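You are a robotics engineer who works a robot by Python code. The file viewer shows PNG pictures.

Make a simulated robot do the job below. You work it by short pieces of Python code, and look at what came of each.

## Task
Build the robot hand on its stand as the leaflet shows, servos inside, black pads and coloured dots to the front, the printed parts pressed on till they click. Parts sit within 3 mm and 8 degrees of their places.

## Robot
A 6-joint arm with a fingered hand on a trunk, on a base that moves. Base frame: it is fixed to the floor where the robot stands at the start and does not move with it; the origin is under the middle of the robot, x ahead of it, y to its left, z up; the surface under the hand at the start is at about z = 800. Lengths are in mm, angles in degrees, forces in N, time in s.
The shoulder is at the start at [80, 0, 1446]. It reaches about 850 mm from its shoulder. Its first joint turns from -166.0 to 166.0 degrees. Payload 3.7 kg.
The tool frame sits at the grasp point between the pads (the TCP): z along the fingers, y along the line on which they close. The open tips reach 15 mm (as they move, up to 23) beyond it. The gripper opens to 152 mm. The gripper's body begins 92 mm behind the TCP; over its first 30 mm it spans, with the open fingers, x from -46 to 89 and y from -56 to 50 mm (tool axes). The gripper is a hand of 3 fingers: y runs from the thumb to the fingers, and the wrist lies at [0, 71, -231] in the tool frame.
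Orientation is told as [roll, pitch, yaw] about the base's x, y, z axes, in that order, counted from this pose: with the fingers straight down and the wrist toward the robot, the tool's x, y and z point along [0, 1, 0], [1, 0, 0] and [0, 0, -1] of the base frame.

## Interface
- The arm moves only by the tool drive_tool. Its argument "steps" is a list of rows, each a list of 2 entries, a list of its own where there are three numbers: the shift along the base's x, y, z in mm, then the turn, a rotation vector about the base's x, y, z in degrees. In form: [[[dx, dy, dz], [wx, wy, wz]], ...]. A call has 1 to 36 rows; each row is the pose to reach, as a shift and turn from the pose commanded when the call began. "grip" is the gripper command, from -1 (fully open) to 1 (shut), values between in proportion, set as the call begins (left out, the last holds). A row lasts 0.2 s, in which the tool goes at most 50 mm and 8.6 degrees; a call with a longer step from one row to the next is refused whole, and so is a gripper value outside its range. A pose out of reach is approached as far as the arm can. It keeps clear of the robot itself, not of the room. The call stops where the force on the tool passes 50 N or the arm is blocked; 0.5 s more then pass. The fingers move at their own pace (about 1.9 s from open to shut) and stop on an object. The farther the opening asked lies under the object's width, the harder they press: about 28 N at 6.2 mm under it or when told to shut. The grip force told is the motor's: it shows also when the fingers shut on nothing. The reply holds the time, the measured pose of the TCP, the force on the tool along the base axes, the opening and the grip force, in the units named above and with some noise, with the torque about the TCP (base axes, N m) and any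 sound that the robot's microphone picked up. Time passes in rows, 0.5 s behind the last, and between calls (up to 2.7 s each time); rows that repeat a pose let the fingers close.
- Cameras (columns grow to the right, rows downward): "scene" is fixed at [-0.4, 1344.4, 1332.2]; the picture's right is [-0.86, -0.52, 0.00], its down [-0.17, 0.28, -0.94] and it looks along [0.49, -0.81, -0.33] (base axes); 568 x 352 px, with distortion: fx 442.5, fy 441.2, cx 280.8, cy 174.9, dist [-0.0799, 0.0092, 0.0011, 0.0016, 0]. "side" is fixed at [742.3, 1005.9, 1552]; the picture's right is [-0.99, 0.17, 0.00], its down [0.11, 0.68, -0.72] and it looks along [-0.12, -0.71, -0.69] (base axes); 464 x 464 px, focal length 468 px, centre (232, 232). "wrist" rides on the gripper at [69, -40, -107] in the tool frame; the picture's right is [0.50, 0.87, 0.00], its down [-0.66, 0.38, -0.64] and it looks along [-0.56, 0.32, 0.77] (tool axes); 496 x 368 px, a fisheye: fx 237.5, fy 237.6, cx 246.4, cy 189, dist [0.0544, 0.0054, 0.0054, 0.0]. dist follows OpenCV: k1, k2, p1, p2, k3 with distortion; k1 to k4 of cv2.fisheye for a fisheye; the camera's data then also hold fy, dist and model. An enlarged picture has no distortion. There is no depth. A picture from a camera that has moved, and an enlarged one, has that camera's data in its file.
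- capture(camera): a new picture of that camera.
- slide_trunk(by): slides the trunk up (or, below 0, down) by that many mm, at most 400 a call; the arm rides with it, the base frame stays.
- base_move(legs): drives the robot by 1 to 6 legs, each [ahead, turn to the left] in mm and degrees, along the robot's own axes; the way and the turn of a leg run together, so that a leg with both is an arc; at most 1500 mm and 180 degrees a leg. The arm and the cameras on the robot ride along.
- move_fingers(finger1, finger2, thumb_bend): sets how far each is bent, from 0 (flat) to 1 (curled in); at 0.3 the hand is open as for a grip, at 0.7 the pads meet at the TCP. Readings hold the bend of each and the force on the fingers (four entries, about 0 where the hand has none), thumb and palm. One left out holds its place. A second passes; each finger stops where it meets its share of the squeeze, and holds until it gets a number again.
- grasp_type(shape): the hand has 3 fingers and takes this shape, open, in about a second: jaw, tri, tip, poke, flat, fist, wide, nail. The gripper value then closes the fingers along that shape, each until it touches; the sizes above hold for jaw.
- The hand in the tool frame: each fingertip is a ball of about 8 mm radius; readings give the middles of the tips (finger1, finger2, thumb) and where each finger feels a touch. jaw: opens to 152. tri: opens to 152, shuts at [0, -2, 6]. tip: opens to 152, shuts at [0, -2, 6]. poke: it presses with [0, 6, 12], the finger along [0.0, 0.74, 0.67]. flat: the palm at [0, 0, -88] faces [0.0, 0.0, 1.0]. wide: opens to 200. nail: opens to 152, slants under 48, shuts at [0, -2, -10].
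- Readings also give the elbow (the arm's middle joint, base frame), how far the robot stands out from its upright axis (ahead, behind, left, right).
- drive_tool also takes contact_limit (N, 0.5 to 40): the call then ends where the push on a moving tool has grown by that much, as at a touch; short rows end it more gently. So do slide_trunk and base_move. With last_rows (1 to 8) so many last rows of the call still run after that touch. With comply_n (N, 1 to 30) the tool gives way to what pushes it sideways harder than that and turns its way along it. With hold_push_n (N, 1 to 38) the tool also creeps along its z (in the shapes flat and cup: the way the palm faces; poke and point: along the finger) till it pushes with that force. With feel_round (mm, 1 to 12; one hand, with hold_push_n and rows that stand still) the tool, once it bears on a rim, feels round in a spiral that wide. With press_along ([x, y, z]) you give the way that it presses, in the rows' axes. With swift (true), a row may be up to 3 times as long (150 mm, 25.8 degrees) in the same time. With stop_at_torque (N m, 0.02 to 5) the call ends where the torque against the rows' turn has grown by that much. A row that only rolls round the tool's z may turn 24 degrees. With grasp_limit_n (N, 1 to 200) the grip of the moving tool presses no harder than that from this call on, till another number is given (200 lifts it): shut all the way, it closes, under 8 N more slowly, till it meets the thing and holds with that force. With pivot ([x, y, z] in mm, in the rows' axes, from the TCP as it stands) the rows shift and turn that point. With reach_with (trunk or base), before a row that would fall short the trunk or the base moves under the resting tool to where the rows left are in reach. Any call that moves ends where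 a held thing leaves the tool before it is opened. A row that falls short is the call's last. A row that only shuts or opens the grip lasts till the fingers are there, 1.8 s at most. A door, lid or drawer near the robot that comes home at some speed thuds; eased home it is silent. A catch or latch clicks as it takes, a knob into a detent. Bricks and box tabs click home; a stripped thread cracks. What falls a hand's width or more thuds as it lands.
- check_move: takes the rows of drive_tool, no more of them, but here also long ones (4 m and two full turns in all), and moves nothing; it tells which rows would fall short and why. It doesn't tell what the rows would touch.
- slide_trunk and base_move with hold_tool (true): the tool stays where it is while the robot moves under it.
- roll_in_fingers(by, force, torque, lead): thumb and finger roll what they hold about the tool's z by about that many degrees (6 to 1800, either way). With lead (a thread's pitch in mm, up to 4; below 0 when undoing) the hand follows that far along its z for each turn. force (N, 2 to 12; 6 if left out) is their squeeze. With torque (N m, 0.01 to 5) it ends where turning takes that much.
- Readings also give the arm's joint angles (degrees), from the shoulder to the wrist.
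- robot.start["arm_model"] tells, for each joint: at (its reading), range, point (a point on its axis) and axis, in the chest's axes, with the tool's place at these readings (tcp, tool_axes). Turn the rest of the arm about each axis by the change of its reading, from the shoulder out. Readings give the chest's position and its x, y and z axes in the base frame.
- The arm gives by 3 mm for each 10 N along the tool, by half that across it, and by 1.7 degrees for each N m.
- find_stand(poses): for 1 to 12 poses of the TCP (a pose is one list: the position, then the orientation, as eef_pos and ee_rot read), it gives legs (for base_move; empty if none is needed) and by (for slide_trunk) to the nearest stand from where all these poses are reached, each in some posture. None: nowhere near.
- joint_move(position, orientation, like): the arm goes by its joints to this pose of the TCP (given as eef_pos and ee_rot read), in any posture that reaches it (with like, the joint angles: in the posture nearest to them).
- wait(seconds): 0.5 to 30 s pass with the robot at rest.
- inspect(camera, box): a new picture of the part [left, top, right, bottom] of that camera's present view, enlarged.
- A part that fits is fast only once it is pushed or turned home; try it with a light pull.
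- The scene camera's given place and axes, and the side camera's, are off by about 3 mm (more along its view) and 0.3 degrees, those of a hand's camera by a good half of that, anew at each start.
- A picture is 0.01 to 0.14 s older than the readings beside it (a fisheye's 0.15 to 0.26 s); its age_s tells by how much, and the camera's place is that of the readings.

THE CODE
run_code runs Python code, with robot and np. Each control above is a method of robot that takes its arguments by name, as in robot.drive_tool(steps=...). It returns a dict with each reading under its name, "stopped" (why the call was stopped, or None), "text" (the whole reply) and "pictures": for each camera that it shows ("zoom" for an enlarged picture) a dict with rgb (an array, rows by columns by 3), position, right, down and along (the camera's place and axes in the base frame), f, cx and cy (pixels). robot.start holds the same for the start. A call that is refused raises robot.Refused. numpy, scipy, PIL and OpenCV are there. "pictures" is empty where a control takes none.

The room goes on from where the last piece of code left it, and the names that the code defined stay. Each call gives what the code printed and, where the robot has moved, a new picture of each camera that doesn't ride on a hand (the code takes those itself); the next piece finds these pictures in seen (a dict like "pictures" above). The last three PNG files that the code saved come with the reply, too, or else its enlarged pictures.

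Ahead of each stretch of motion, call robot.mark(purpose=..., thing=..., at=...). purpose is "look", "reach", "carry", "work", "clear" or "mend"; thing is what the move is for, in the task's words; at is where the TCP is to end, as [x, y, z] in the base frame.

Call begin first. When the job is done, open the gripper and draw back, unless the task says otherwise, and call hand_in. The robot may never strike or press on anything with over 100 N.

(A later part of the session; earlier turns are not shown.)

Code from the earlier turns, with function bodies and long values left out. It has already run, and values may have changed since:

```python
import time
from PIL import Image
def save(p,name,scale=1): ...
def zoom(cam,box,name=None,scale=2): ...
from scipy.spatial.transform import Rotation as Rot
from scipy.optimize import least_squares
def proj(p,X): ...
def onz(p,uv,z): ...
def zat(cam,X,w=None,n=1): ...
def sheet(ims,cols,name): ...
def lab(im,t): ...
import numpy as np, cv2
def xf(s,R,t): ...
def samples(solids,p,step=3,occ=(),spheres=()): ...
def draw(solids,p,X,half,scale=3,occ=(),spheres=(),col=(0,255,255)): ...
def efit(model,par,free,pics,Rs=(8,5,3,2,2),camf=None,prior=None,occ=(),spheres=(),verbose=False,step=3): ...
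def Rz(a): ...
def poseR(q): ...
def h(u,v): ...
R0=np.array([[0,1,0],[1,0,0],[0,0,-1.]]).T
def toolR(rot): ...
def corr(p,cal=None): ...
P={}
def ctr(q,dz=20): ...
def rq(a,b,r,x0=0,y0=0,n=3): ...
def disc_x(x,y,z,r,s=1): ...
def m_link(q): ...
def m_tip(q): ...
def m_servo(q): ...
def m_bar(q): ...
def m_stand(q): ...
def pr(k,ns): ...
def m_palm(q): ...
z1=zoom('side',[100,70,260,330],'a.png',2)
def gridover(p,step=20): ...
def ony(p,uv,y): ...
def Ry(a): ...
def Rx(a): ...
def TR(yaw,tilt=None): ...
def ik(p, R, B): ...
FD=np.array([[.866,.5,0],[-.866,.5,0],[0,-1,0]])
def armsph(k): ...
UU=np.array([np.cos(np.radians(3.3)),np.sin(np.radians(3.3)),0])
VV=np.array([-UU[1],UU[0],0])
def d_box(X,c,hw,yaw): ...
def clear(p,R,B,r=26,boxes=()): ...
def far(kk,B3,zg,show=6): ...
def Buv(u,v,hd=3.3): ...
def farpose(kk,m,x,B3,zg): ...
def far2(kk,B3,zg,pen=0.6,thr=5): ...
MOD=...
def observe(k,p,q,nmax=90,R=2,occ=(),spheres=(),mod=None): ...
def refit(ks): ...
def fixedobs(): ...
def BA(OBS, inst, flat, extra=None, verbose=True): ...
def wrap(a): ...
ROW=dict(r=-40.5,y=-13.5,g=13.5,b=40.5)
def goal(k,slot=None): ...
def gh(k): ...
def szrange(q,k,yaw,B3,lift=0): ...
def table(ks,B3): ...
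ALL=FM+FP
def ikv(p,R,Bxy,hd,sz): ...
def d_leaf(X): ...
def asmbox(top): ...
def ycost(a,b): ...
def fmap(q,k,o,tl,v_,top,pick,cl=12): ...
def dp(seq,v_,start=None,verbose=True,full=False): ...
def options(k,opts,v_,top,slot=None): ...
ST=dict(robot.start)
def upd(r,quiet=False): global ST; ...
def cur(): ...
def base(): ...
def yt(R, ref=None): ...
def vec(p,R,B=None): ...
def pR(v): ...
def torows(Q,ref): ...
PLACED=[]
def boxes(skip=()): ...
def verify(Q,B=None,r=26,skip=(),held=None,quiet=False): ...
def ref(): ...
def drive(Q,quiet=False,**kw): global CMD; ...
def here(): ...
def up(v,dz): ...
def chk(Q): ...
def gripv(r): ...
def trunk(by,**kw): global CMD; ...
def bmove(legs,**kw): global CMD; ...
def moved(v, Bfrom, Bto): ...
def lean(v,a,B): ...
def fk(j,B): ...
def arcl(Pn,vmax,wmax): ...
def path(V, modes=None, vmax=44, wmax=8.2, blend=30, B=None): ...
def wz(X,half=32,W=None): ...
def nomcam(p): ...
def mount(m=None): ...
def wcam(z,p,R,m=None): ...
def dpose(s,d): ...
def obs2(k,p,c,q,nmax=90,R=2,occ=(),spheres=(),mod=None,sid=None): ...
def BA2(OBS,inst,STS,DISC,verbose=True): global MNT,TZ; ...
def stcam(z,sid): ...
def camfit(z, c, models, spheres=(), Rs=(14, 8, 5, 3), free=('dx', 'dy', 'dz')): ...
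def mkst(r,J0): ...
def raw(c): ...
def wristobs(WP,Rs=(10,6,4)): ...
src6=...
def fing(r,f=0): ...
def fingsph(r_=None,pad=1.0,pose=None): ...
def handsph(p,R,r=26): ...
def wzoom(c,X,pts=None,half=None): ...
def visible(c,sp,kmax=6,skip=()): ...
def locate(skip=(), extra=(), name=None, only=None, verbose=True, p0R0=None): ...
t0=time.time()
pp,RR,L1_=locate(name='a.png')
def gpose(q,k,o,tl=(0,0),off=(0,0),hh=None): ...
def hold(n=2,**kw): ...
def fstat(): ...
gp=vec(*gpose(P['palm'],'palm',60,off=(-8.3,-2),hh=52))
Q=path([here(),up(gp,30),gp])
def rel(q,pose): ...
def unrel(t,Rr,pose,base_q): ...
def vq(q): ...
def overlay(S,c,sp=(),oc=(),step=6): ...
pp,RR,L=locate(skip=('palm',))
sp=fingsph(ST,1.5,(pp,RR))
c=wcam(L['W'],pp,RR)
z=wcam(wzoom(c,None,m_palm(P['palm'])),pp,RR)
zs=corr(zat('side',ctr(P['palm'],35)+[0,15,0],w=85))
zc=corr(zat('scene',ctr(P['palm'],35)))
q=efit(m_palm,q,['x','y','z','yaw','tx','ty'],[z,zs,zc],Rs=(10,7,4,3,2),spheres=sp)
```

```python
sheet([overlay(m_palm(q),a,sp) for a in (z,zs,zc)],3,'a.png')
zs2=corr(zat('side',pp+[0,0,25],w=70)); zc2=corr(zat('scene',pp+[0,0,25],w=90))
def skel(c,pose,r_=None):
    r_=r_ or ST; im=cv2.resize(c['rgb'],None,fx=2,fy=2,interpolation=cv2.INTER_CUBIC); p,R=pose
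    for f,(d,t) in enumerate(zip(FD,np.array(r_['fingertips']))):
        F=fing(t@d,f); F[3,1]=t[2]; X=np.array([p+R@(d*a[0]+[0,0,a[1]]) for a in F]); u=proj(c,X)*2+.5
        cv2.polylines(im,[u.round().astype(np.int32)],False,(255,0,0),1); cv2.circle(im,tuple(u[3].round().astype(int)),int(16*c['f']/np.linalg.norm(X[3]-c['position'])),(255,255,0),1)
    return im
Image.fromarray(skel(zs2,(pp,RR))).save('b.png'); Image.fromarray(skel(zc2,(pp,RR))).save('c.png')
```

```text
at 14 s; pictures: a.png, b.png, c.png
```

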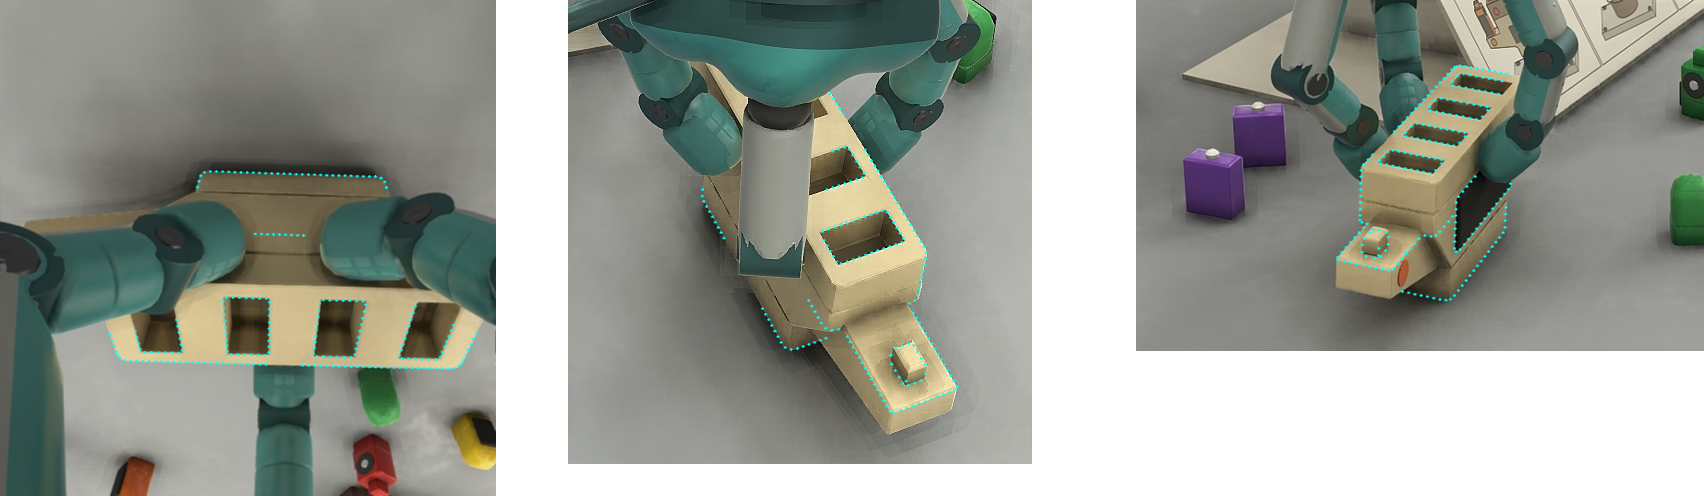

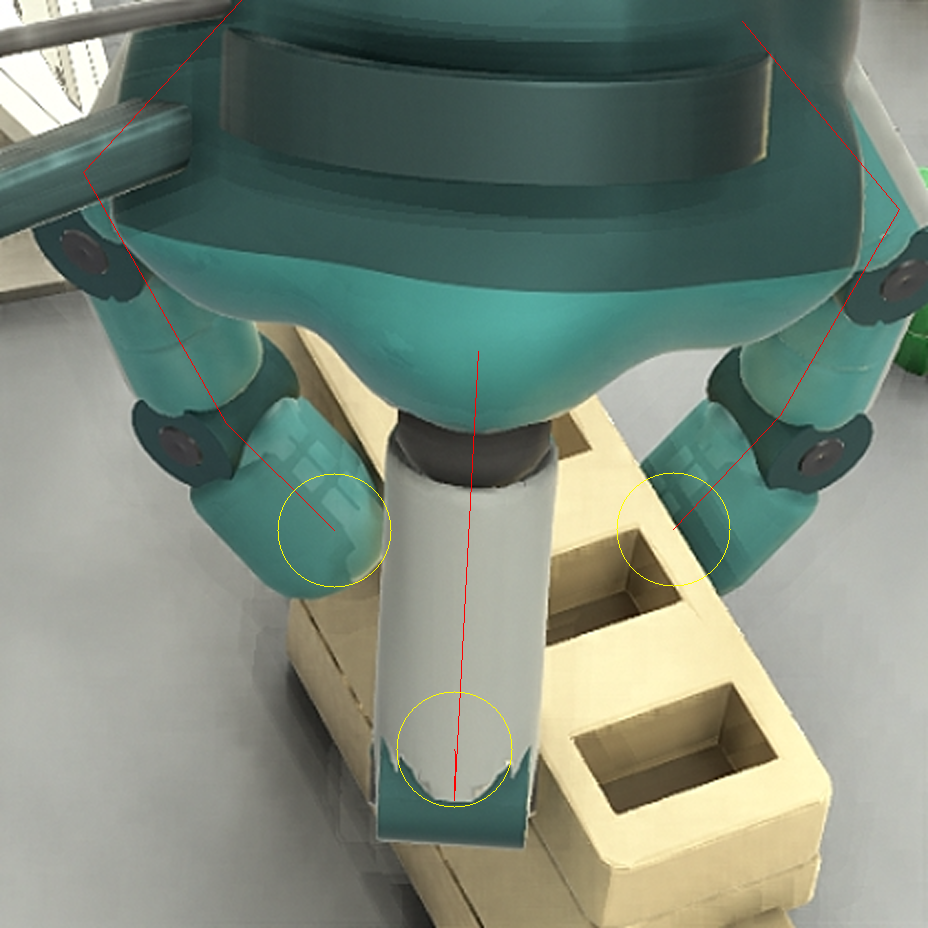

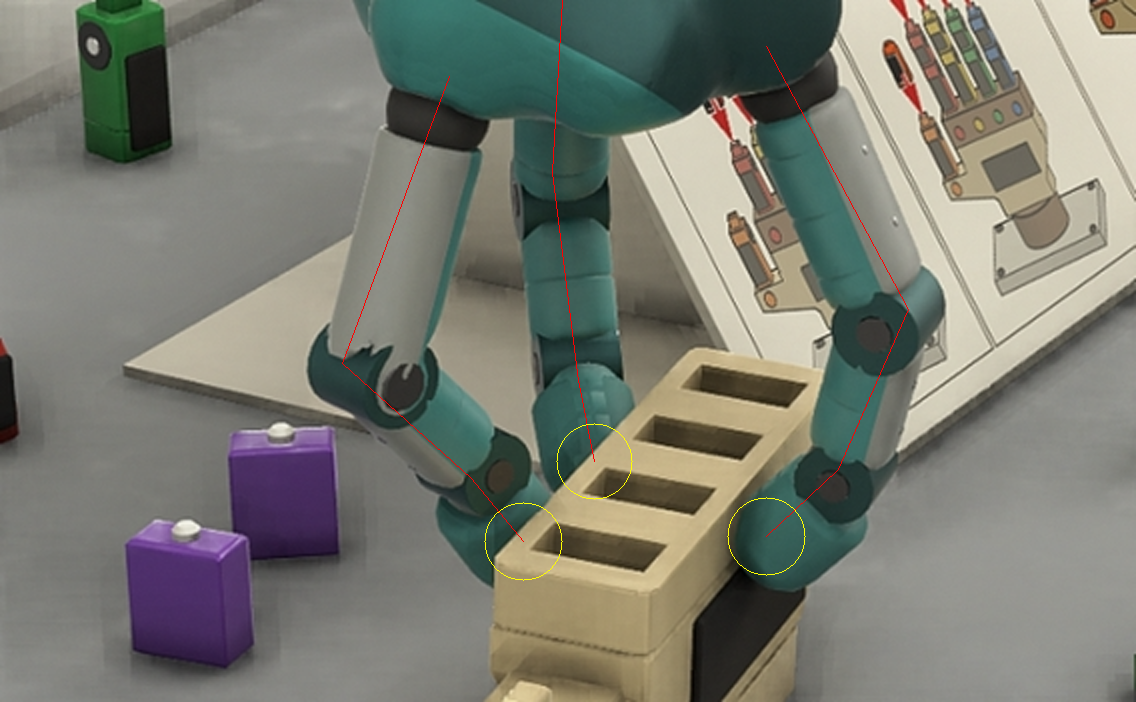

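```python
def toolfor(g,rl,dz=0):
    t,Rr=rl; R=poseR(g)@Rr.T; return np.array([g['x'],g['y'],g['z']+dz])-R@t,R
def heldpts(k,rl):
    t,Rr=rl; V=np.vstack([s['V'] for s in MOD[k](dict(P[k],x=0,y=0,z=0,yaw=0,tx=0,ty=0)) if not s.get('curve')])
    V=V[np.linspace(0,len(V)-1,min(len(V),60)).astype(int)]; return np.c_[V@Rr.T+t,np.zeros(len(V))]
def settle(Q,n=1): return np.vstack([Q]+[Q[-1:]]*n)
REL=rel(q,(pp,RR)); CMD=(pp,RR)
g=goal('palm'); print(g)
tv=vec(*toolfor(g,REL,22)); print(tv)
Q=settle(path([here(),up(here(),72),up(tv,14),tv],'LLL',vmax=36,blend=40),2); verify(Q,r=28,skip=('palm',),held=heldpts('palm',REL)); print(chk(Q))
robot.mark(purpose='carry',thing='palm',at=toolfor(g,REL)[0].round().tolist())
drive(Q); fstat()
```

```text
{'x': np.float64(547.0016254048553), 'y': np.float64(176.0666121534019), 'z': np.float64(839.6140257136659), 'yaw': np.float64(183.14375384015023)}
[ 558.81  179.81  918.19 -115.13   -0.08    3.96]
16 rows; joint margin (5.1, 12, [33.0, 1.0, 108.0, 41.0, -110.0, 101.0]) max dj 8 near: {'h_stand': (8, 15)}
every row is in reach
t=17.7 pos=[557.2, 180.8, 919.1] rot=[-3.3, -1.5, -115.4] F=[0.4, 0.9, -2.2] T=[-0.01, -0.02, -0.01] w=46.7 gf=6.9 stop=None {'mean force': [0.11, -0.03, -1.65], 'touch': [[18.3, 17.5, 5.0], [-23.6, 13.2, 7.0], [-5.6, -27.1, 5.1]], "joints allow a turn about the tool's z of": [70.0, -10.0]}
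tips [[23.9, 14.4, 5.2], [-28.9, 16.7, 7.1], [0.4, -29.8, 5.3]] r [27.9 33.4 29.8] ff [1.7, 3.1, 0.0, 0.0, 1.5, 0.0] bend [0.6, 0.57, 0.57] {'touch': [[18.3, 17.5, 5.0], [-23.6, 13.2, 7.0], [-5.6, -27.1, 5.1]]}
at 18 s; pictures: scene, side
```

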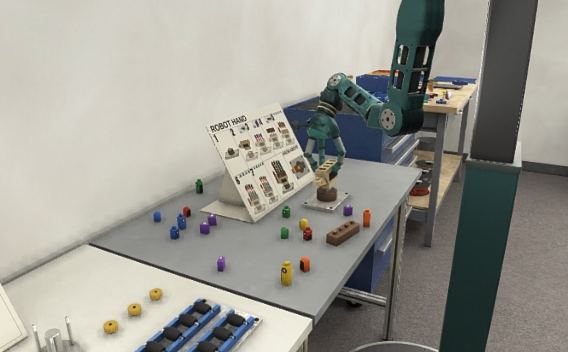

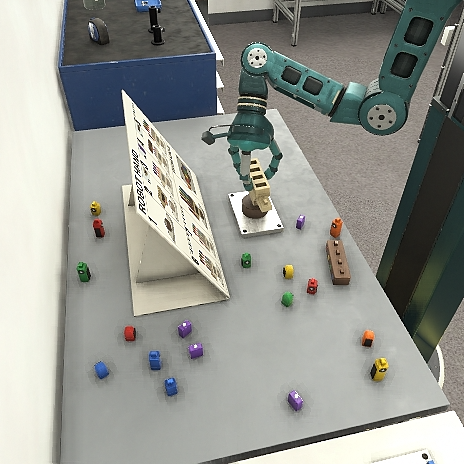

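```python
def measure_held(k,rl,pose,Rs=(8,5,3,2),name='a.png',W=None,cams=('side','scene'),free=('x','y','z','yaw','tx','ty'),w=None,prior=None):
    pp,RR=pose; q=unrel(*rl,pose,P[k]); sp=fingsph(ST,1.5,pose); W=W or robot.capture(camera='wrist')['pictures']['wrist']
    oc=[s for n in P if n!=k and np.linalg.norm(ctr(P[n])-ctr(q))<170 for s in MOD[n](P[n])]
    ps=[wcam(wzoom(wcam(W,pp,RR),None,MOD[k](q)),pp,RR)]+[corr(zat(c,ctr(q,15),w=w,n=2)) for c in cams]
    q=efit(MOD[k],q,list(free),ps,Rs=Rs,spheres=sp,occ=oc,prior=prior)
    if name: sheet([overlay(MOD[k](q),a,sp,oc) for a in ps],3,name)
    return q,ps
def local0(k,rl):
    t,Rr=rl; return [xf(s,Rr,t) for s in MOD[k](dict(P[k],x=0,y=0,z=0,yaw=0,tx=0,ty=0))]
pp,RR,L=locate(skip=('palm',),extra=local0('palm',REL),name='c.png'); save(L['W'],'b.png',2)
q,ps=measure_held('palm',REL,(pp,RR),Rs=(14,10,6,4,2),W=L['W']); print(vq(q),'goal',vq(g)); print(rel(q,(pp,RR))[0],REL[0])
```

```text
locate d [-0.09 -0.88  0.25 -0.11  0.07  0.06] true [557.1 179.9 919.3] stand:0.12 g2:0.17 y3:0.28 o1:0.16 r2:0.13
x=543.1 y=174.2 z=858.6 yaw=-176.9 tx=-2.3 ty=4.2 q=[   0.35    0.72 1213.  ] goal x=547.0 y=176.1 z=839.6 yaw=183.1 tx=0.0 ty=0.0 q=0
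[-6.71  9.45 61.5 ] [-5.57  6.65 57.26]
at 18 s; pictures: c.png, b.png, a.png
```

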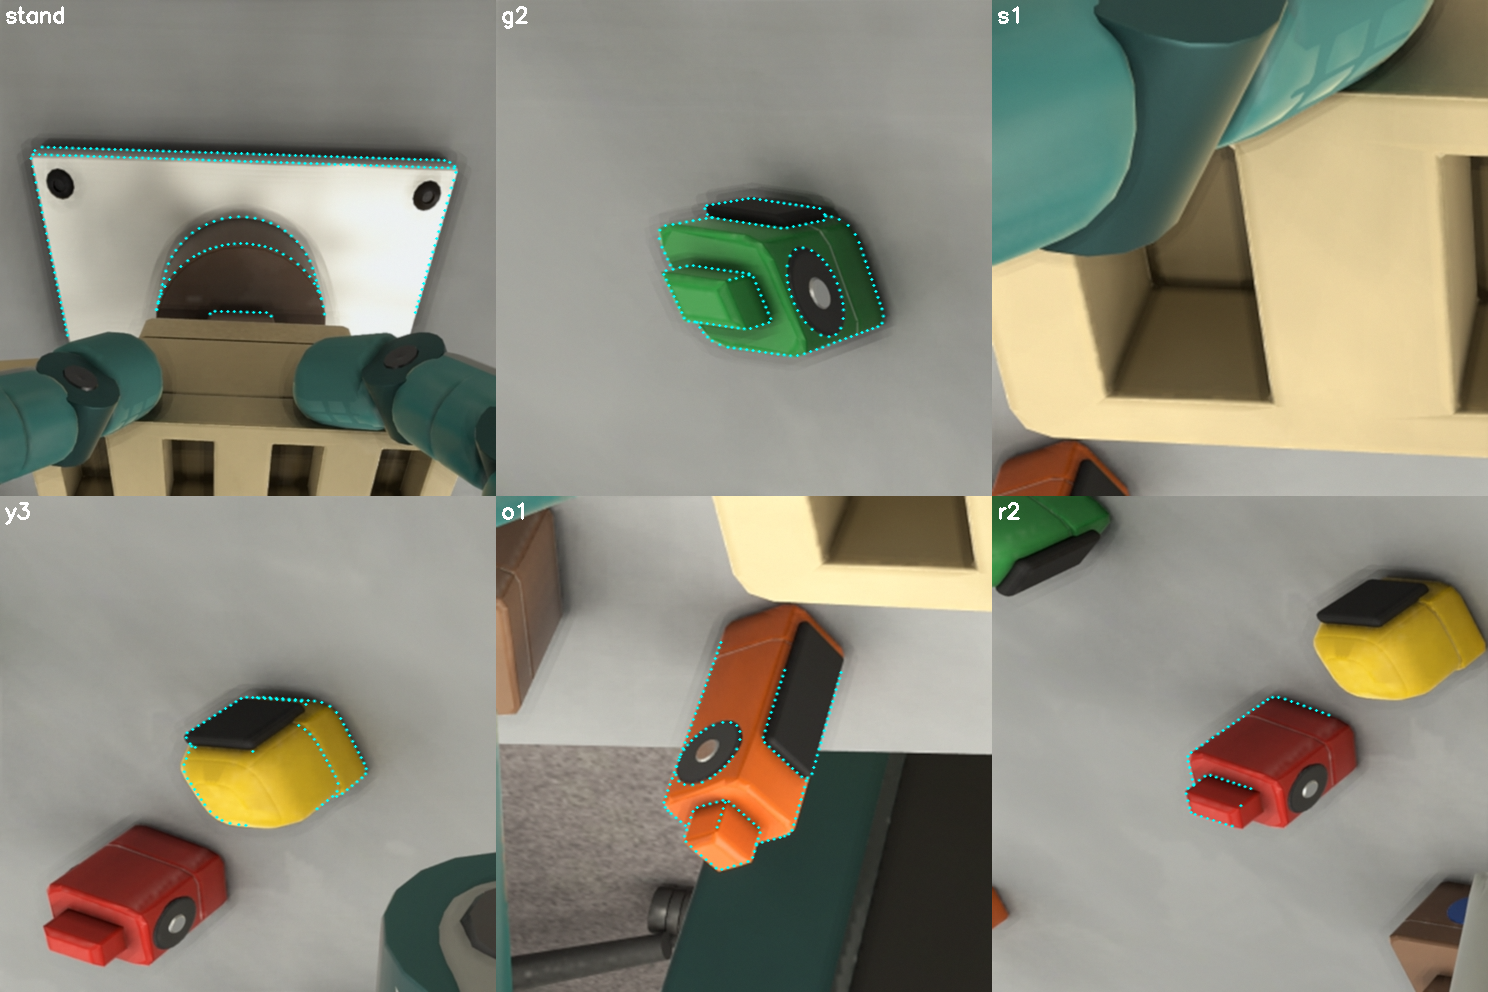

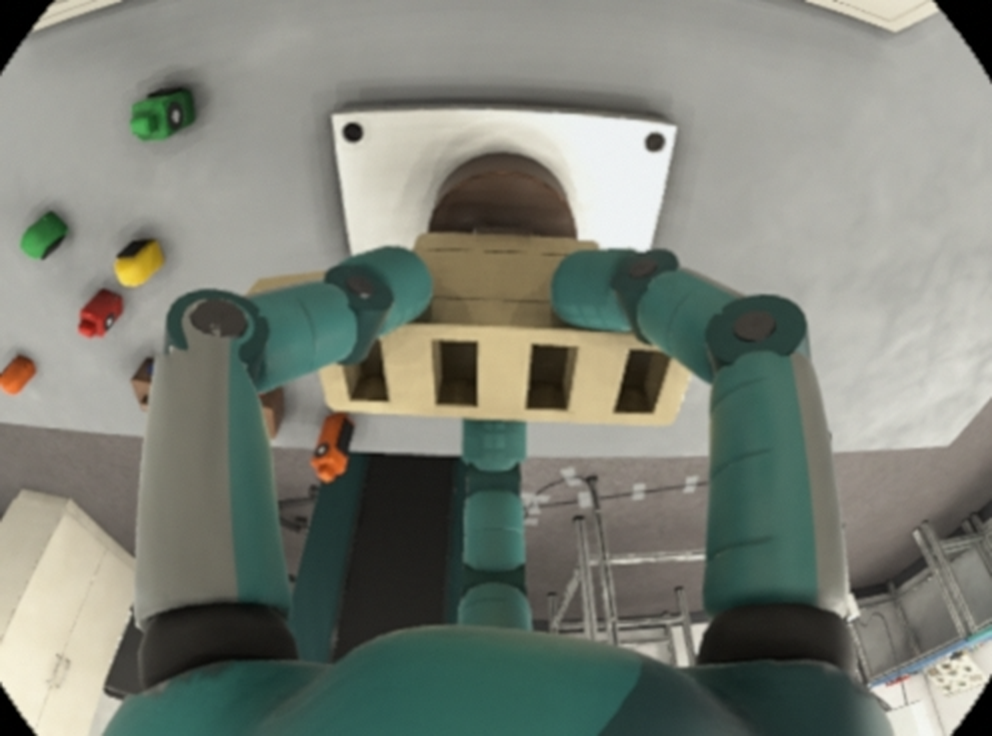

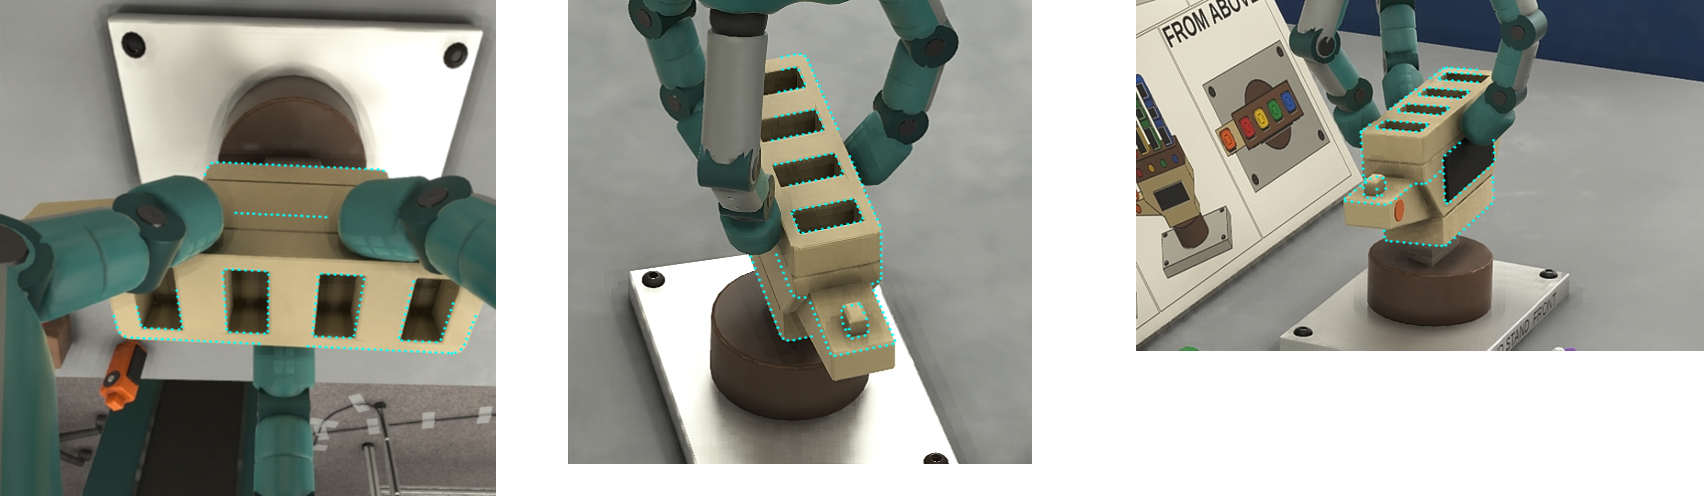

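```python
REL=rel(q,(pp,RR)); CMD=(pp,RR); g=goal('palm')
tv=vec(*toolfor(g,REL,19)); print(tv-here())
Q=settle(path([here(),tv]),6); verify(Q,r=28,skip=('palm',),held=heldpts('palm',REL)); print(chk(Q))
drive(Q,grip=1); fstat()
upd(robot.wait(seconds=1.0)); fstat()
pp,RR,L=locate(skip=('palm',),extra=local0('palm',REL)); print('cmd',CMD[0])
q,ps=measure_held('palm',REL,(pp,RR),Rs=(14,10,6,4,2,2),W=L['W']); print(vq(q),'goal',vq(g)); print(rel(q,(pp,RR))[0],REL[0])
```

```text
[-0.6  -0.59  1.03  0.12  2.3  -4.24]
8 rows; joint margin (6.5, 0, [36.0, -1.0, 109.0, 43.0, -108.0, 98.0]) max dj 1 near: {'h_stand': (4, 0)}
every row is in reach
t=19.5 pos=[557.2, 177.3, 919.2] rot=[-0.6, 2.3, -115.3] F=[-0.6, 0.6, -2.6] T=[-0.02, 0.0, -0.01] w=42.1 gf=28.0 stop=None {'mean force': [0.21, -0.31, -1.54], 'touch': [[11.3, 12.4, 7.9], [-25.9, 14.9, 6.8], [-5.3, -17.0, 2.6]], "joints allow a turn about the tool's z of": [70.0, -10.0]}
tips [[16.4, 8.8, 2.3], [-30.3, 17.1, 6.0], [-0.5, -18.9, 1.7]] r [18.6 34.8 18.9] ff [17.6, 31.6, 0.0, 0.0, 13.9, 0.0] bend [0.67, 0.56, 0.61] {'touch': [[11.3, 12.4, 7.9], [-25.9, 14.9, 6.8], [-5.3, -17.0, 2.6]]}
t=20.5 pos=[557.2, 177.3, 919.1] rot=[-0.6, 2.3, -115.3] F=[-0.5, -0.7, -2.0] T=[0.02, -0.02, 0.0] w=42.1 gf=27.7 stop=None {'mean force': [0.11, 0.03, -1.42], 'touch': [[10.3, 11.8, 8.5], [-26.0, 15.0, 5.8], [-4.6, -17.1, 2.7]]}
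tips [[16.4, 8.8, 2.3], [-30.3, 17.1, 6.0], [-0.5, -18.9, 1.7]] r [18.6 34.8 18.9] ff [17.5, 31.6, 0.1, 0.0, 13.9, 0.0] bend [0.67, 0.56, 0.61] {'touch': [[10.3, 11.8, 8.5], [-26.0, 15.0, 5.8], [-4.6, -17.1, 2.7]]}
locate d [ 0.27  1.68  0.03 -0.29 -0.    0.02] true [557.5 179.  919.1] stand:0.16 g2:0.15 y3:0.22 o1:0.12 g3:0.15
cmd [556.52 179.33 920.38]
x=548.4 y=177.5 z=859.0 yaw=-177.4 tx=2.5 ty=-4.0 q=[   0.28    0.82 1153.  ] goal x=547.0 y=176.1 z=839.6 yaw=183.1 tx=0.0 ty=0.0 q=0
[-7.09  7.41 60.  ] [-6.71  9.45 61.5 ]
at 21 s; pictures: scene, side, a.png
```

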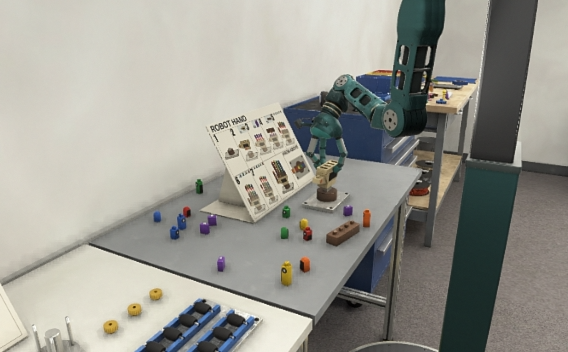

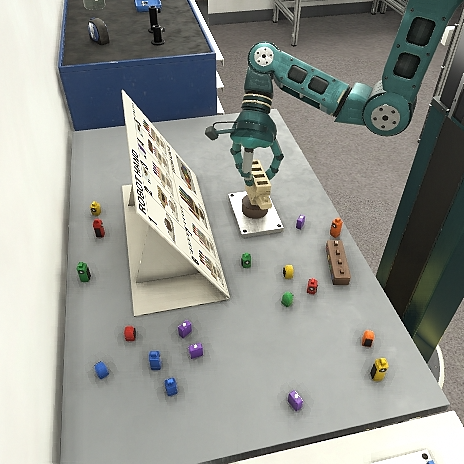

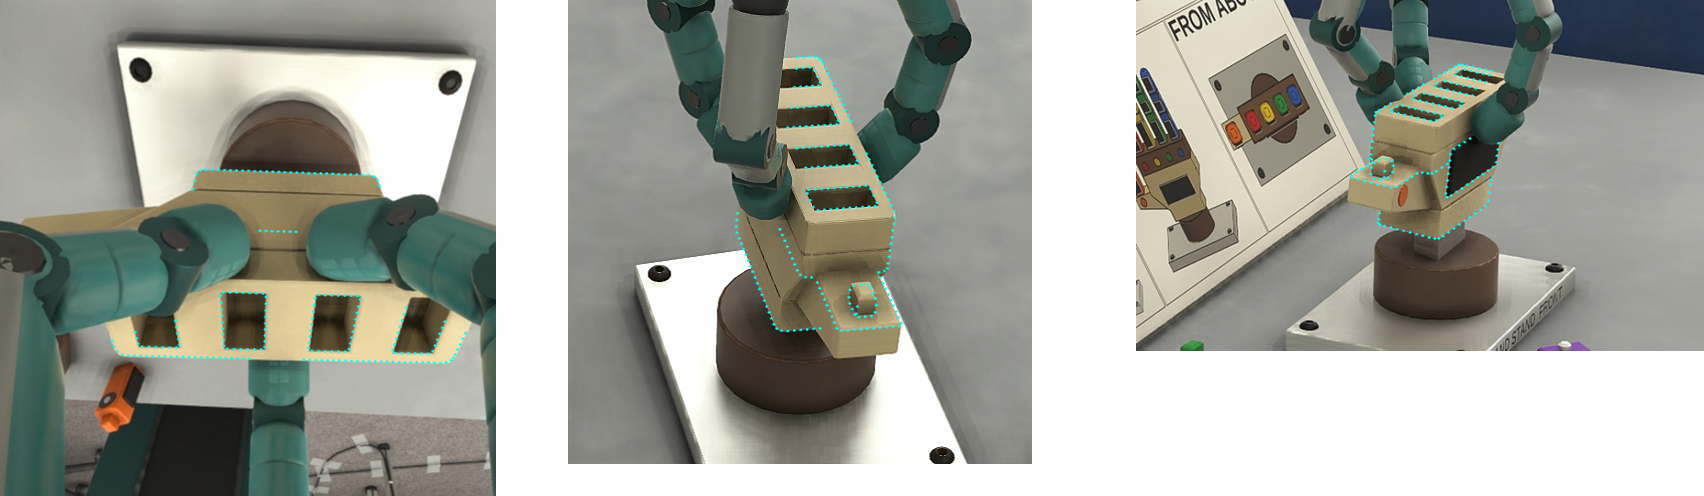

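```python
REL=rel(q,(pp,RR)); CMD=(pp,RR); g=goal('palm')
tv=vec(*toolfor(g,REL,17)); print(tv-here())
Q=np.vstack([path([here(),tv],wmax=3),[tv],[up(tv,-d) for d in np.arange(2,18.1,2)]]); verify(Q,r=28,skip=('palm',)); print(chk(Q))
robot.mark(purpose='work',thing='palm',at=toolfor(g,REL)[0].round().tolist())
r=drive(Q,contact_limit=8); fstat(); print('seated tcp',toolfor(g,REL)[0])
q2,ps=measure_held('palm',REL,cur(),Rs=(10,6,4,2)); print(vq(q2),'goal',vq(g))
```

```text
[ 2.81  1.33 -3.27  0.49 -2.52  4.02]
14 rows; joint margin (6.6, 3, [33.0, 0.0, 107.0, 40.0, -108.0, 100.0]) max dj 2 near: {'stand': (29, 13)}
every row is in reach
t=23.6 pos=[561.9, 178.9, 899.0] rot=[-3.0, -1.7, -115.0] F=[-0.4, 1.2, 1.4] T=[-0.05, -0.03, -0.02] w=42.1 gf=27.9 stop=None {'touch': [[11.2, 10.2, 8.4], [-26.0, 14.6, 6.2], [-5.3, -15.6, 1.7]], "joints allow a turn about the tool's z of": [70.0, -10.0], 'heard': 'snap'}
tips [[15.0, 9.2, 1.4], [-30.1, 17.7, 6.3], [0.1, -19.3, 1.3]] r [17.6 34.9 19.3] ff [18.6, 31.7, 0.1, 0.1, 13.4, 0.0] bend [0.67, 0.56, 0.61] {'touch': [[11.2, 10.2, 8.4], [-26.0, 14.6, 6.2], [-5.3, -15.6, 1.7]]}
seated tcp [560.28 180.31 898.86]
x=548.8 y=174.8 z=840.4 yaw=-176.6 tx=0.1 ty=0.1 q=[   0.35    0.71 1174.  ] goal x=547.0 y=176.1 z=839.6 yaw=183.1 tx=0.0 ty=0.0 q=0
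at 24 s; pictures: scene, side, a.png
```

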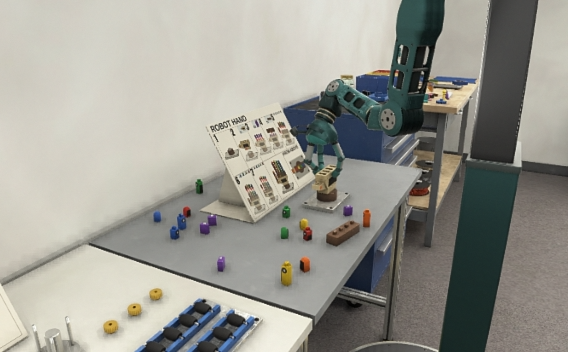

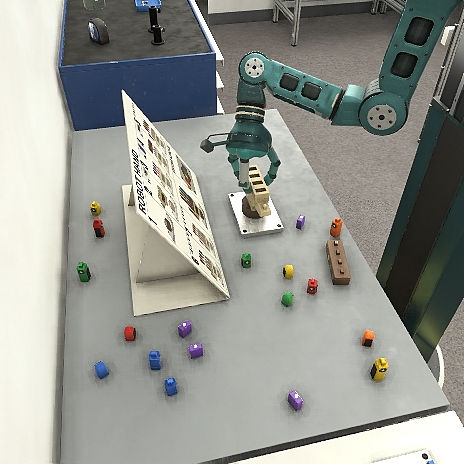

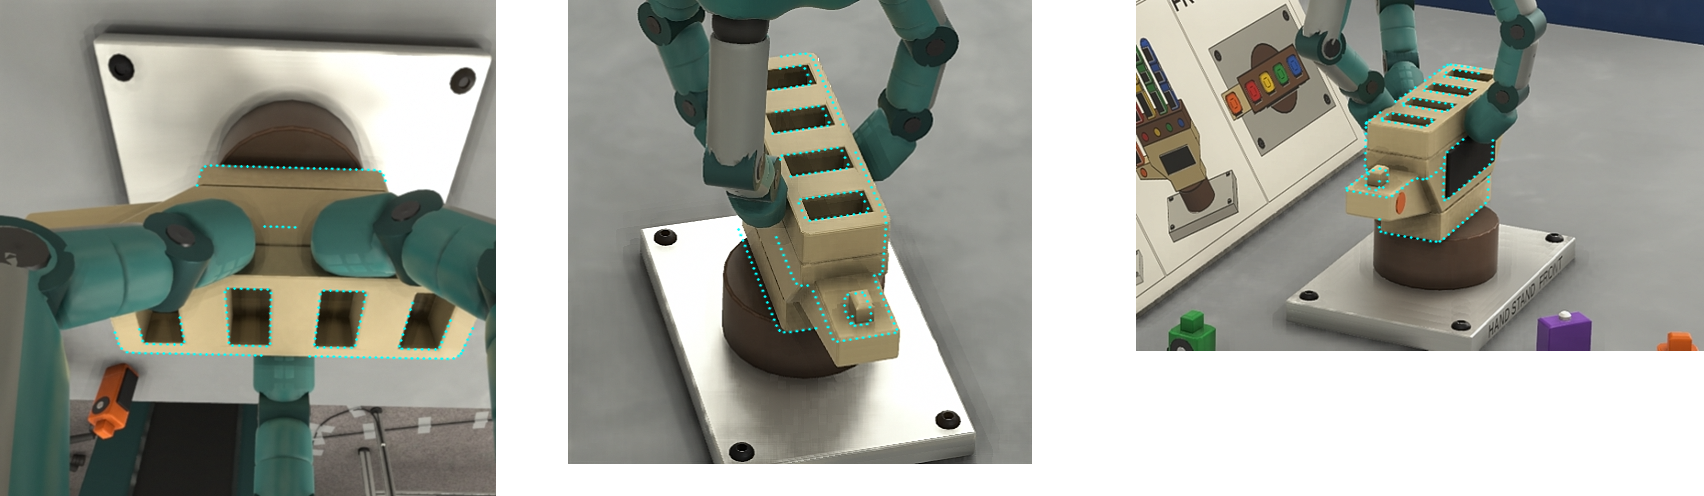

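```python
v=here(); Q=np.array([up(v,d) for d in (1,2,3,4,4)])
r=drive(Q,contact_limit=5); fstat(); print(r['text'][:300])
def fixfit(k,q,free=('x','y','z','yaw','tx','ty'),name='a.png',Rs=(5,3,2),dz=15,w=None,hand=True,cams=('side','scene')):
    sp=fingsph(ST,2.5) if hand else (); oc=[s for n in P if n!=k and np.linalg.norm(ctr(P[n])-ctr(q))<170 for s in MOD[n](P[n])]
    ps=[corr(zat(c,ctr(q,dz),w=w,n=2)) for c in cams]; q=efit(MOD[k],dict({'tx':0,'ty':0},**q),list(free),ps,Rs=Rs,spheres=sp,occ=oc)
    if name: sheet([draw(MOD[k](q),a,ctr(q,dz),170 if k in('palm','bar') else 80,2 if k in('palm','bar') else 4,oc,sp) for a in ps],2,name)
    return q
q2=fixfit('palm',dict(P['palm'],**g),dz=30); print(vq(q2),'goal',vq(g))
```

```text
t=25.0 pos=[561.6, 179.3, 898.5] rot=[-3.1, -1.8, -114.9] F=[-0.8, -0.4, -2.3] T=[-0.05, -0.05, -0.02] w=42.2 gf=28.1 stop=stopped in row 5: the force on the tool changed by as much as was asked; the commanded pose now lies on the row's line, as far along as the tool got {'touch': [[9.7, 10.8, 8.5], [-25.8, 14.8, 6.4], [-5.3, -15.5, 2.1]], "joints allow a turn about the tool's z of": [70.0, -10.0], 'stopped in row 5': "the force on the tool changed by as much as was asked; the commanded pose now lies on the row's line, as far along as the tool got"}
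TEXT: time: 25.0 | eef_pos: [561.6, 179.3, 898.5] | ee_rot: [-3.1, -1.8, -114.9] | force: [-0.8, -0.4, -2.3] | ft_torque: [-0.05, -0.05, -0.02] | gripper_width: 42.2 | gripper_force: 28.1 | shape: jaw | bend: [0.67, 0.56, 0.61] | finger forces: [18.0, 31.7, 0.0, 0.1, 13.2, 0.1] | fingertips: [[15.0, 9.2, 1.4], [-30.1, 17.7, 6.3], [0.1, -19.3, 1.3]] | touch: [[9.7, 10.8, 8.5], [-25.8, 14.8, 6.4], [-5.3, -15.5, 2.1]] | joint angles: [32.6, 0.2, 0.0
tips [[15.0, 9.2, 1.4], [-30.1, 17.7, 6.3], [0.1, -19.3, 1.3]] r [17.6 34.9 19.3] ff [18.0, 31.7, 0.0, 0.1, 13.2, 0.1] bend [0.67, 0.56, 0.61] {'touch': [[9.7, 10.8, 8.5], [-25.8, 14.8, 6.4], [-5.3, -15.5, 2.1]]}
time: 25.0
eef_pos: [561.6, 179.3, 898.5]
ee_rot: [-3.1, -1.8, -114.9]
force: [-0.8, -0.4, -2.3]
ft_torque: [-0.05, -0.05, -0.02]
gripper_width: 42.2
gripper_force: 28.1
shape: jaw
bend: [0.67, 0.56, 0.61]
finger forces: [18.0, 31.7, 0.0, 0.1, 13.2, 0.1]
fingertips: [[15.0, 9.2, 1.4], [-30.1, 17.7, 
x=547.0 y=176.3 z=840.5 yaw=183.0 tx=-0.1 ty=-0.0 q=[  0.21   0.93 771.  ] goal x=547.0 y=176.1 z=839.6 yaw=183.1 tx=0.0 ty=0.0 q=0
at 25 s; pictures: scene, side, a.png
```

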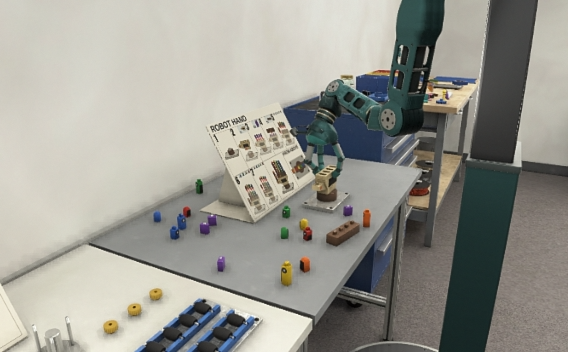

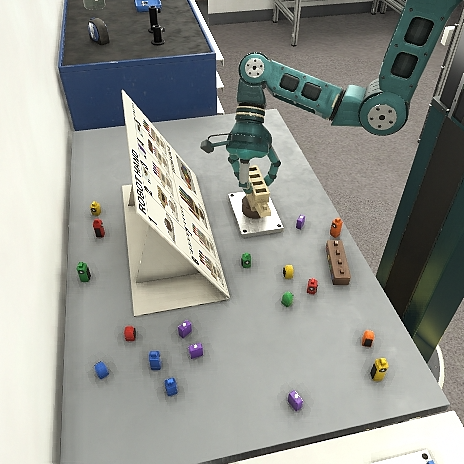

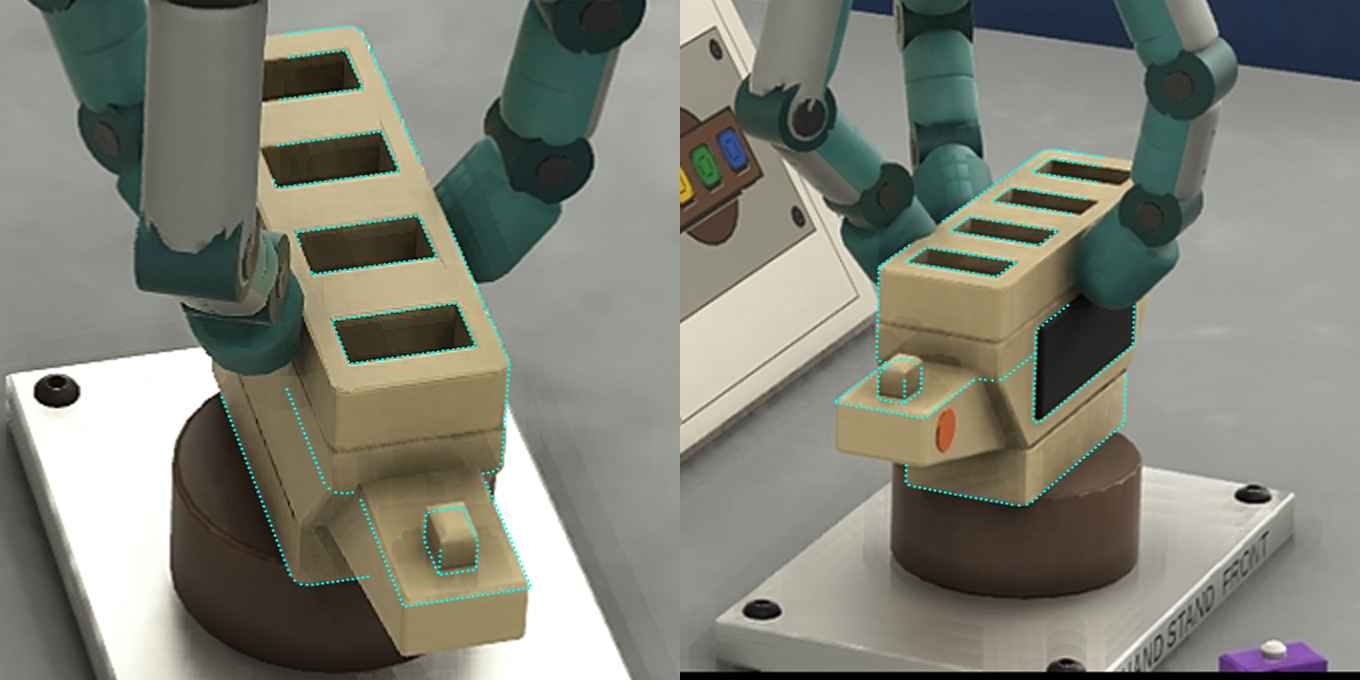

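```python
P['palm'].update(x=q2['x'],y=q2['y'],z=840.4,yaw=183.05,tx=0,ty=0); PLACED.append('palm')
def goal(k,slot=None):
    s=P['palm']; z0=s['z']; yl=0
    if k=='bar': z=z0+64
    elif k[0]=='s': z=z0+50; yl=(slot-1.5)*27
    elif k[0]=='o': yl=-77; z=z0+41+(42 if k[1]=='3' else 0)
    else: yl=ROW[k[0]]; z=z0+88+(P[k[0]+'1']['h'] if k[1]>'1' else 0)+(26 if k[1]>'2' else 0)
    X=np.array([s['x'],s['y'],z])+Rz(s['yaw'])@[0,yl,0]; return dict(x=X[0],y=X[1],z=X[2],yaw=s['yaw'])
c1=corr(z1); zs=corr(raw(zs)) if False else None
UV3=np.c_[UU,VV,[0,0,1]]
for nm,uv,zz_ in (('rib near rear',(308,760),803),('rib near front',(530,722),803),('rib far rear',(280,487),803),('base L rear',(301,876),803),('base R rear',(258,412),803),('BL',(642,812),806),('TL',(310,513),1065),('TR',(259,70),1065)): print(nm,onz(c1,h(*uv),zz_)@UV3)
def d_poly(Q,Pg):
    dm=np.full(len(Q),1e9); ins=np.zeros(len(Q),bool)
    for a,b in zip(Pg,np.roll(Pg,-1,0)):
        t=np.clip((Q-a)@(b-a)/((b-a)@(b-a)),0,1); dm=np.minimum(dm,np.linalg.norm(Q-a-t[:,None]*(b-a),axis=1))
        if a[1]!=b[1]: ins^=((a[1]>Q[:,1])!=(b[1]>Q[:,1]))&(Q[:,0]<(b[0]-a[0])*(Q[:,1]-a[1])/(b[1]-a[1])+a[0])
    return np.where(ins,0,dm)
zl=zoom('scene',[190,110,290,225],'a.png',2)
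```

```text
rib near rear [854.41 303.37 803.  ]
rib near front [722.59 302.89 803.  ]
rib far rear [853.86  52.25 803.  ]
base L rear [864.72 385.91 803.  ]
base R rear [863.81 -35.76 803.  ]
BL [672.69 386.28 806.  ]
TL [ 824.48  390.13 1065.  ]
TR [ 822.13  -35.88 1065.  ]
at 25 s; pictures: a.png
```

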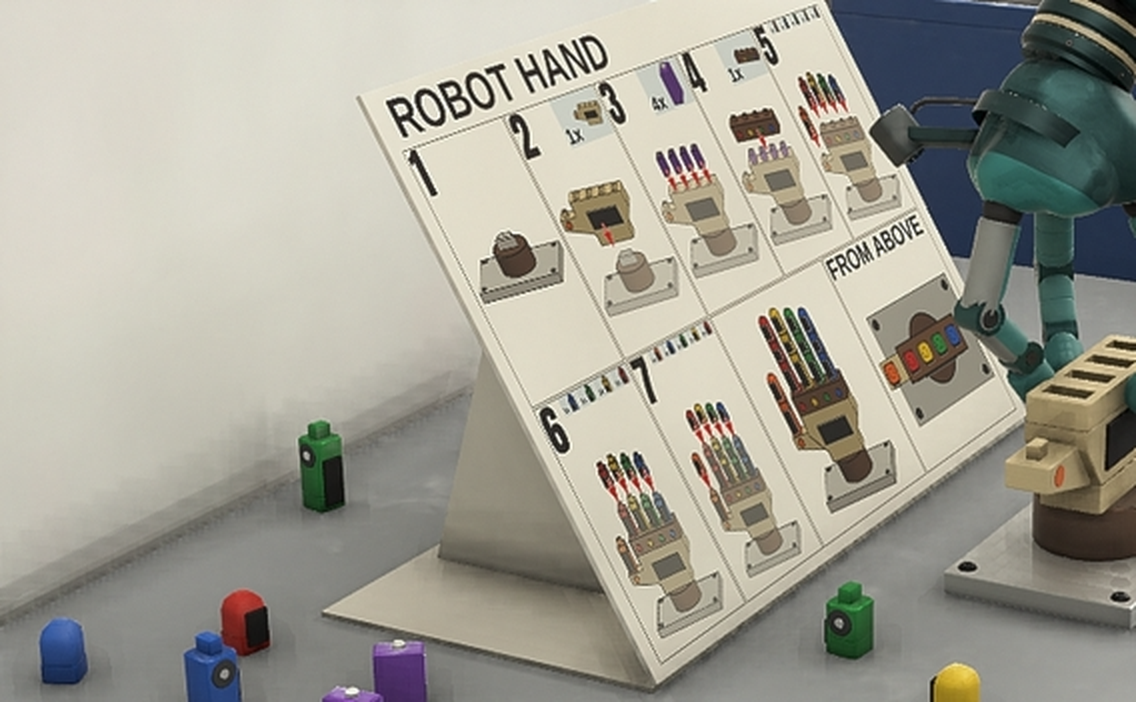

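```python
def d_leaf(X):
    v=X@VV; Q=np.c_[X@UU,X[:,2]]
    a=np.hypot(d_poly(Q,np.array([[669,801],[669,808],[820,1068],[827,1064],[677,801.]])),np.maximum(0,np.maximum(-38-v,v-391)))
    b=np.hypot(d_poly(Q,np.array([[677,801],[803,1024],[858,801.]])),np.maximum(0,np.maximum(47-v,v-307)))
    c=np.hypot(d_poly(Q,np.array([[670,799],[670,804],[866,804],[866,799.]])),np.maximum(0,np.maximum(-38-v,v-388)))
    return np.minimum(np.minimum(a,b),c+8)
def single(o):
    # which finger sits on a flat face, and its direction in the part's frame
    for f,a in ((2,180),(0,60),(1,-60)):
        d=wrap(o+a)
        if abs(wrap(d*4))<1: return f,d
def offs(k,o,s):
    f,d=single(o); return tuple(s*np.array([np.cos(np.radians(d)),np.sin(np.radians(d))]))
B=base(); print(B)
def trial(k,o,flip,tl,slot,B,hh=21,s=-5,r=27):
    q=dict(P[k],yaw=P[k]['yaw']+flip); p,R=gpose(q,k,o,tl,offs(k,o,s),hh); kk,c=clear(p,R,B,r,boxes((k,))); n=min((v,n) for n,v in c.items() if n not in('leaf',))
    p2,R2=gpose(goal(k,slot),k,o,tl,offs(k,o,s),hh); k2=ik(p2+[0,0,20],R2,B)
    return kk['mg'],c['leaf'],n,k2['mg'],yt(R)[0],yt(R2)[0]
for k,slot in (('s3',0),('s4',1),('s2',2),('s1',3)):
    for o in ALL:
        for flip in (0,180):
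            best=None
            for tl in [(0,0)]+([(a*np.cos(t),a*np.sin(t)) for a in (4,8) for t in np.arange(8)*np.pi/4] if k in('s3','s4') else []):
                for sz in (1476,1446,1400,1350,1300):
                    t=trial(k,o,flip,tl,slot,(*B[:3],sz))
                    if t[0]>5 and t[1]>10:
                        t2=max(trial(k,o,flip,tl,slot,(*B[:3],z_))[3] for z_ in (1476,1446))
                        sc=min(t[1],16)-np.hypot(*tl)*.8-abs(sz-1446)/40
                        if best is None or sc>best[0]: best=(sc,np.round(tl),sz,t,t2)
            if best: print(k,'o',o,single(o),'flip',flip,'tl',best[1],'sz',best[2],'mg %.0f leaf %.0f'%best[3][:2],'near %.0f %s'%best[3][2],'| place mg %.0f'%best[4],'yaws %.0f %.0f'%best[3][4:])
```

```text
(205.0, 256.2, 3.7, 1445.9)
s3 o 30 (0, 90) flip 180 tl [4. 0.] sz 1446 mg 7 leaf 18 near 6 s4 | place mg 27 yaws -111 -147
s3 o 150 (1, 90) flip 0 tl [0. 8.] sz 1400 mg 19 leaf 17 near 2 s4 | place mg -22 yaws -171 -27
s3 o -150 (0, -90) flip 0 tl [-4.  0.] sz 1446 mg 7 leaf 18 near 6 s4 | place mg -19 yaws -111 33
s3 o -30 (1, -90) flip 180 tl [-0. -8.] sz 1400 mg 19 leaf 17 near 2 s4 | place mg 13 yaws -171 153
s4 o -90 (2, 90) flip 0 tl [-3. -3.] sz 1400 mg 7 leaf 30 near 16 s3 | place mg 13 yaws -80 93
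s4 o -90 (2, 90) flip 180 tl [0. 4.] sz 1300 mg 11 leaf 49 near 8 s3 | place mg 18 yaws 100 93
s4 o 30 (0, 90) flip 180 tl [0 0] sz 1446 mg 6 leaf 54 near 0 s3 | place mg 30 yaws -140 -147
s4 o 150 (1, 90) flip 0 tl [-4.  0.] sz 1400 mg 6 leaf 14 near 16 s3 | place mg -28 yaws 160 -27
s4 o 150 (1, 90) flip 180 tl [0. 8.] sz 1300 mg 7 leaf 47 near 1 s3 | place mg -23 yaws -20 -27
s4 o 90 (2, -90) flip 0 tl [4. 0.] sz 1300 mg 7 leaf 48 near 5 s3 | place mg -5 yaws 100 -87
s4 o 90 (2, -90) flip 180 tl [3. 3.] sz 1400 mg 7 leaf 30 near 16 s3 | place mg -4 yaws -80 -87
s4 o -150 (0, -90) flip 0 tl [0 0] sz 1446 mg 6 leaf 54 near 0 s3 | place mg -17 yaws -140 33
s4 o -30 (1, -90) flip 0 tl [-0. -8.] sz 1300 mg 7 leaf 47 near 1 s3 | place mg 7 yaws -20 153
s4 o -30 (1, -90) flip 180 tl [4. 0.] sz 1400 mg 6 leaf 14 near 16 s3 | place mg 11 yaws 160 153
s2 o -90 (2, 90) flip 180 tl [0 0] sz 1446 mg 25 leaf 176 near 97 y1 | place mg 18 yaws -156 93
s2 o 30 (0, 90) flip 0 tl [0 0] sz 1350 mg 23 leaf 179 near 86 y1 | place mg 28 yaws 144 -147
s2 o 30 (0, 90) flip 180 tl [0 0] sz 1350 mg 21 leaf 185 near 97 y1 | place mg 28 yaws -36 -147
s2 o 150 (1, 90) flip 0 tl [0 0] sz 1446 mg 19 leaf 191 near 86 y1 | place mg -28 yaws -96 -27
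s2 o 90 (2, -90) flip 0 tl [0 0] sz 1446 mg 25 leaf 176 near 97 y1 | place mg -9 yaws -156 -87
s2 o -150 (0, -90) flip 0 tl [0 0] sz 1350 mg 21 leaf 185 near 97 y1 | place mg -14 yaws -36 33
s2 o -150 (0, -90) flip 180 tl [0 0] sz 1350 mg 23 leaf 179 near 86 y1 | place mg -14 yaws 144 33
s2 o -30 (1, -90) flip 180 tl [0 0] sz 1446 mg 19 leaf 191 near 86 y1 | place mg -0 yaws -96 153
s1 o -90 (2, 90) flip 180 tl [0 0] sz 1446 mg 35 leaf 164 near -61 col | place mg 22 yaws 142 93
s1 o 30 (0, 90) flip 0 tl [0 0] sz 1446 mg 15 leaf 147 near 8 ledge | place mg 25 yaws 82 -147
s1 o 30 (0, 90) flip 180 tl [0 0] sz 1446 mg 14 leaf 161 near 13 stand | place mg 25 yaws -98 -147
s1 o 150 (1, 90) flip 0 tl [0 0] sz 1446 mg 36 leaf 145 near -34 col | place mg -27 yaws -158 -27
s1 o 90 (2, -90) flip 0 tl [0 0] sz 1446 mg 35 leaf 164 near -61 col | place mg -10 yaws 142 -87
s1 o -150 (0, -90) flip 0 tl [0 0] sz 1446 mg 14 leaf 161 near 13 stand | place mg -11 yaws -98 33
s1 o -150 (0, -90) flip 180 tl [0 0] sz 1446 mg 15 leaf 147 near 8 ledge | place mg -11 yaws 82 33
s1 o -30 (1, -90) flip 180 tl [0 0] sz 1446 mg 36 leaf 145 near -34 col | place mg -7 yaws -158 153
at 25 s; pictures: none, as the robot has not moved
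```

```python
JOB={}
def setjob(k,o,flip=0,tl=(0,0),slot=None,s=-5,hh=21):
    if flip: P[k]['yaw']=wrap(P[k]['yaw']+flip)
    JOB.update(k=k,o=o,tl=tl,slot=slot,s=s,hh=hh)
def grasp_v(B=None,q=None):
    j=JOB; return vec(*gpose(q or P[j['k']],j['k'],j['o'],j['tl'],offs(j['k'],j['o'],j['s']),j['hh']),B)
setjob('s3',30,180,(4,0),0)
gv=grasp_v(); print(gv); pre=gv+np.r_[VV*6+[0,0,45],0,0,0]
h0=here(); mid=np.r_[UU*640+VV*455+[0,0,925],-112,0,0]
Q=settle(np.vstack([[h0]*3,path([h0,up(h0,50),mid,pre],'LLL',blend=70)]),2); verify(Q[6:],r=44); print(chk(Q))
verify(path([pre,up(gv,20),gv]),r=30,skip=('s3',))
```

```text
[ 742.93  494.93  827.1  -111.28   -3.12   -2.5 ]
12 rows; joint margin (16.5, 0, [10.0, -2.0, 115.0, 38.0, -99.0, 119.0]) max dj 13 near: {'leaf': (2, 6)}
every row is in reach
2 rows; joint margin (6.9, 1, [-19.0, 36.0, 31.0, 37.0, -43.0, 111.0]) max dj 8 near: {'s4': (6, 1), 'leaf': (17, 0), 'b1': (25, 1)}
at 25 s; pictures: scene, side
```

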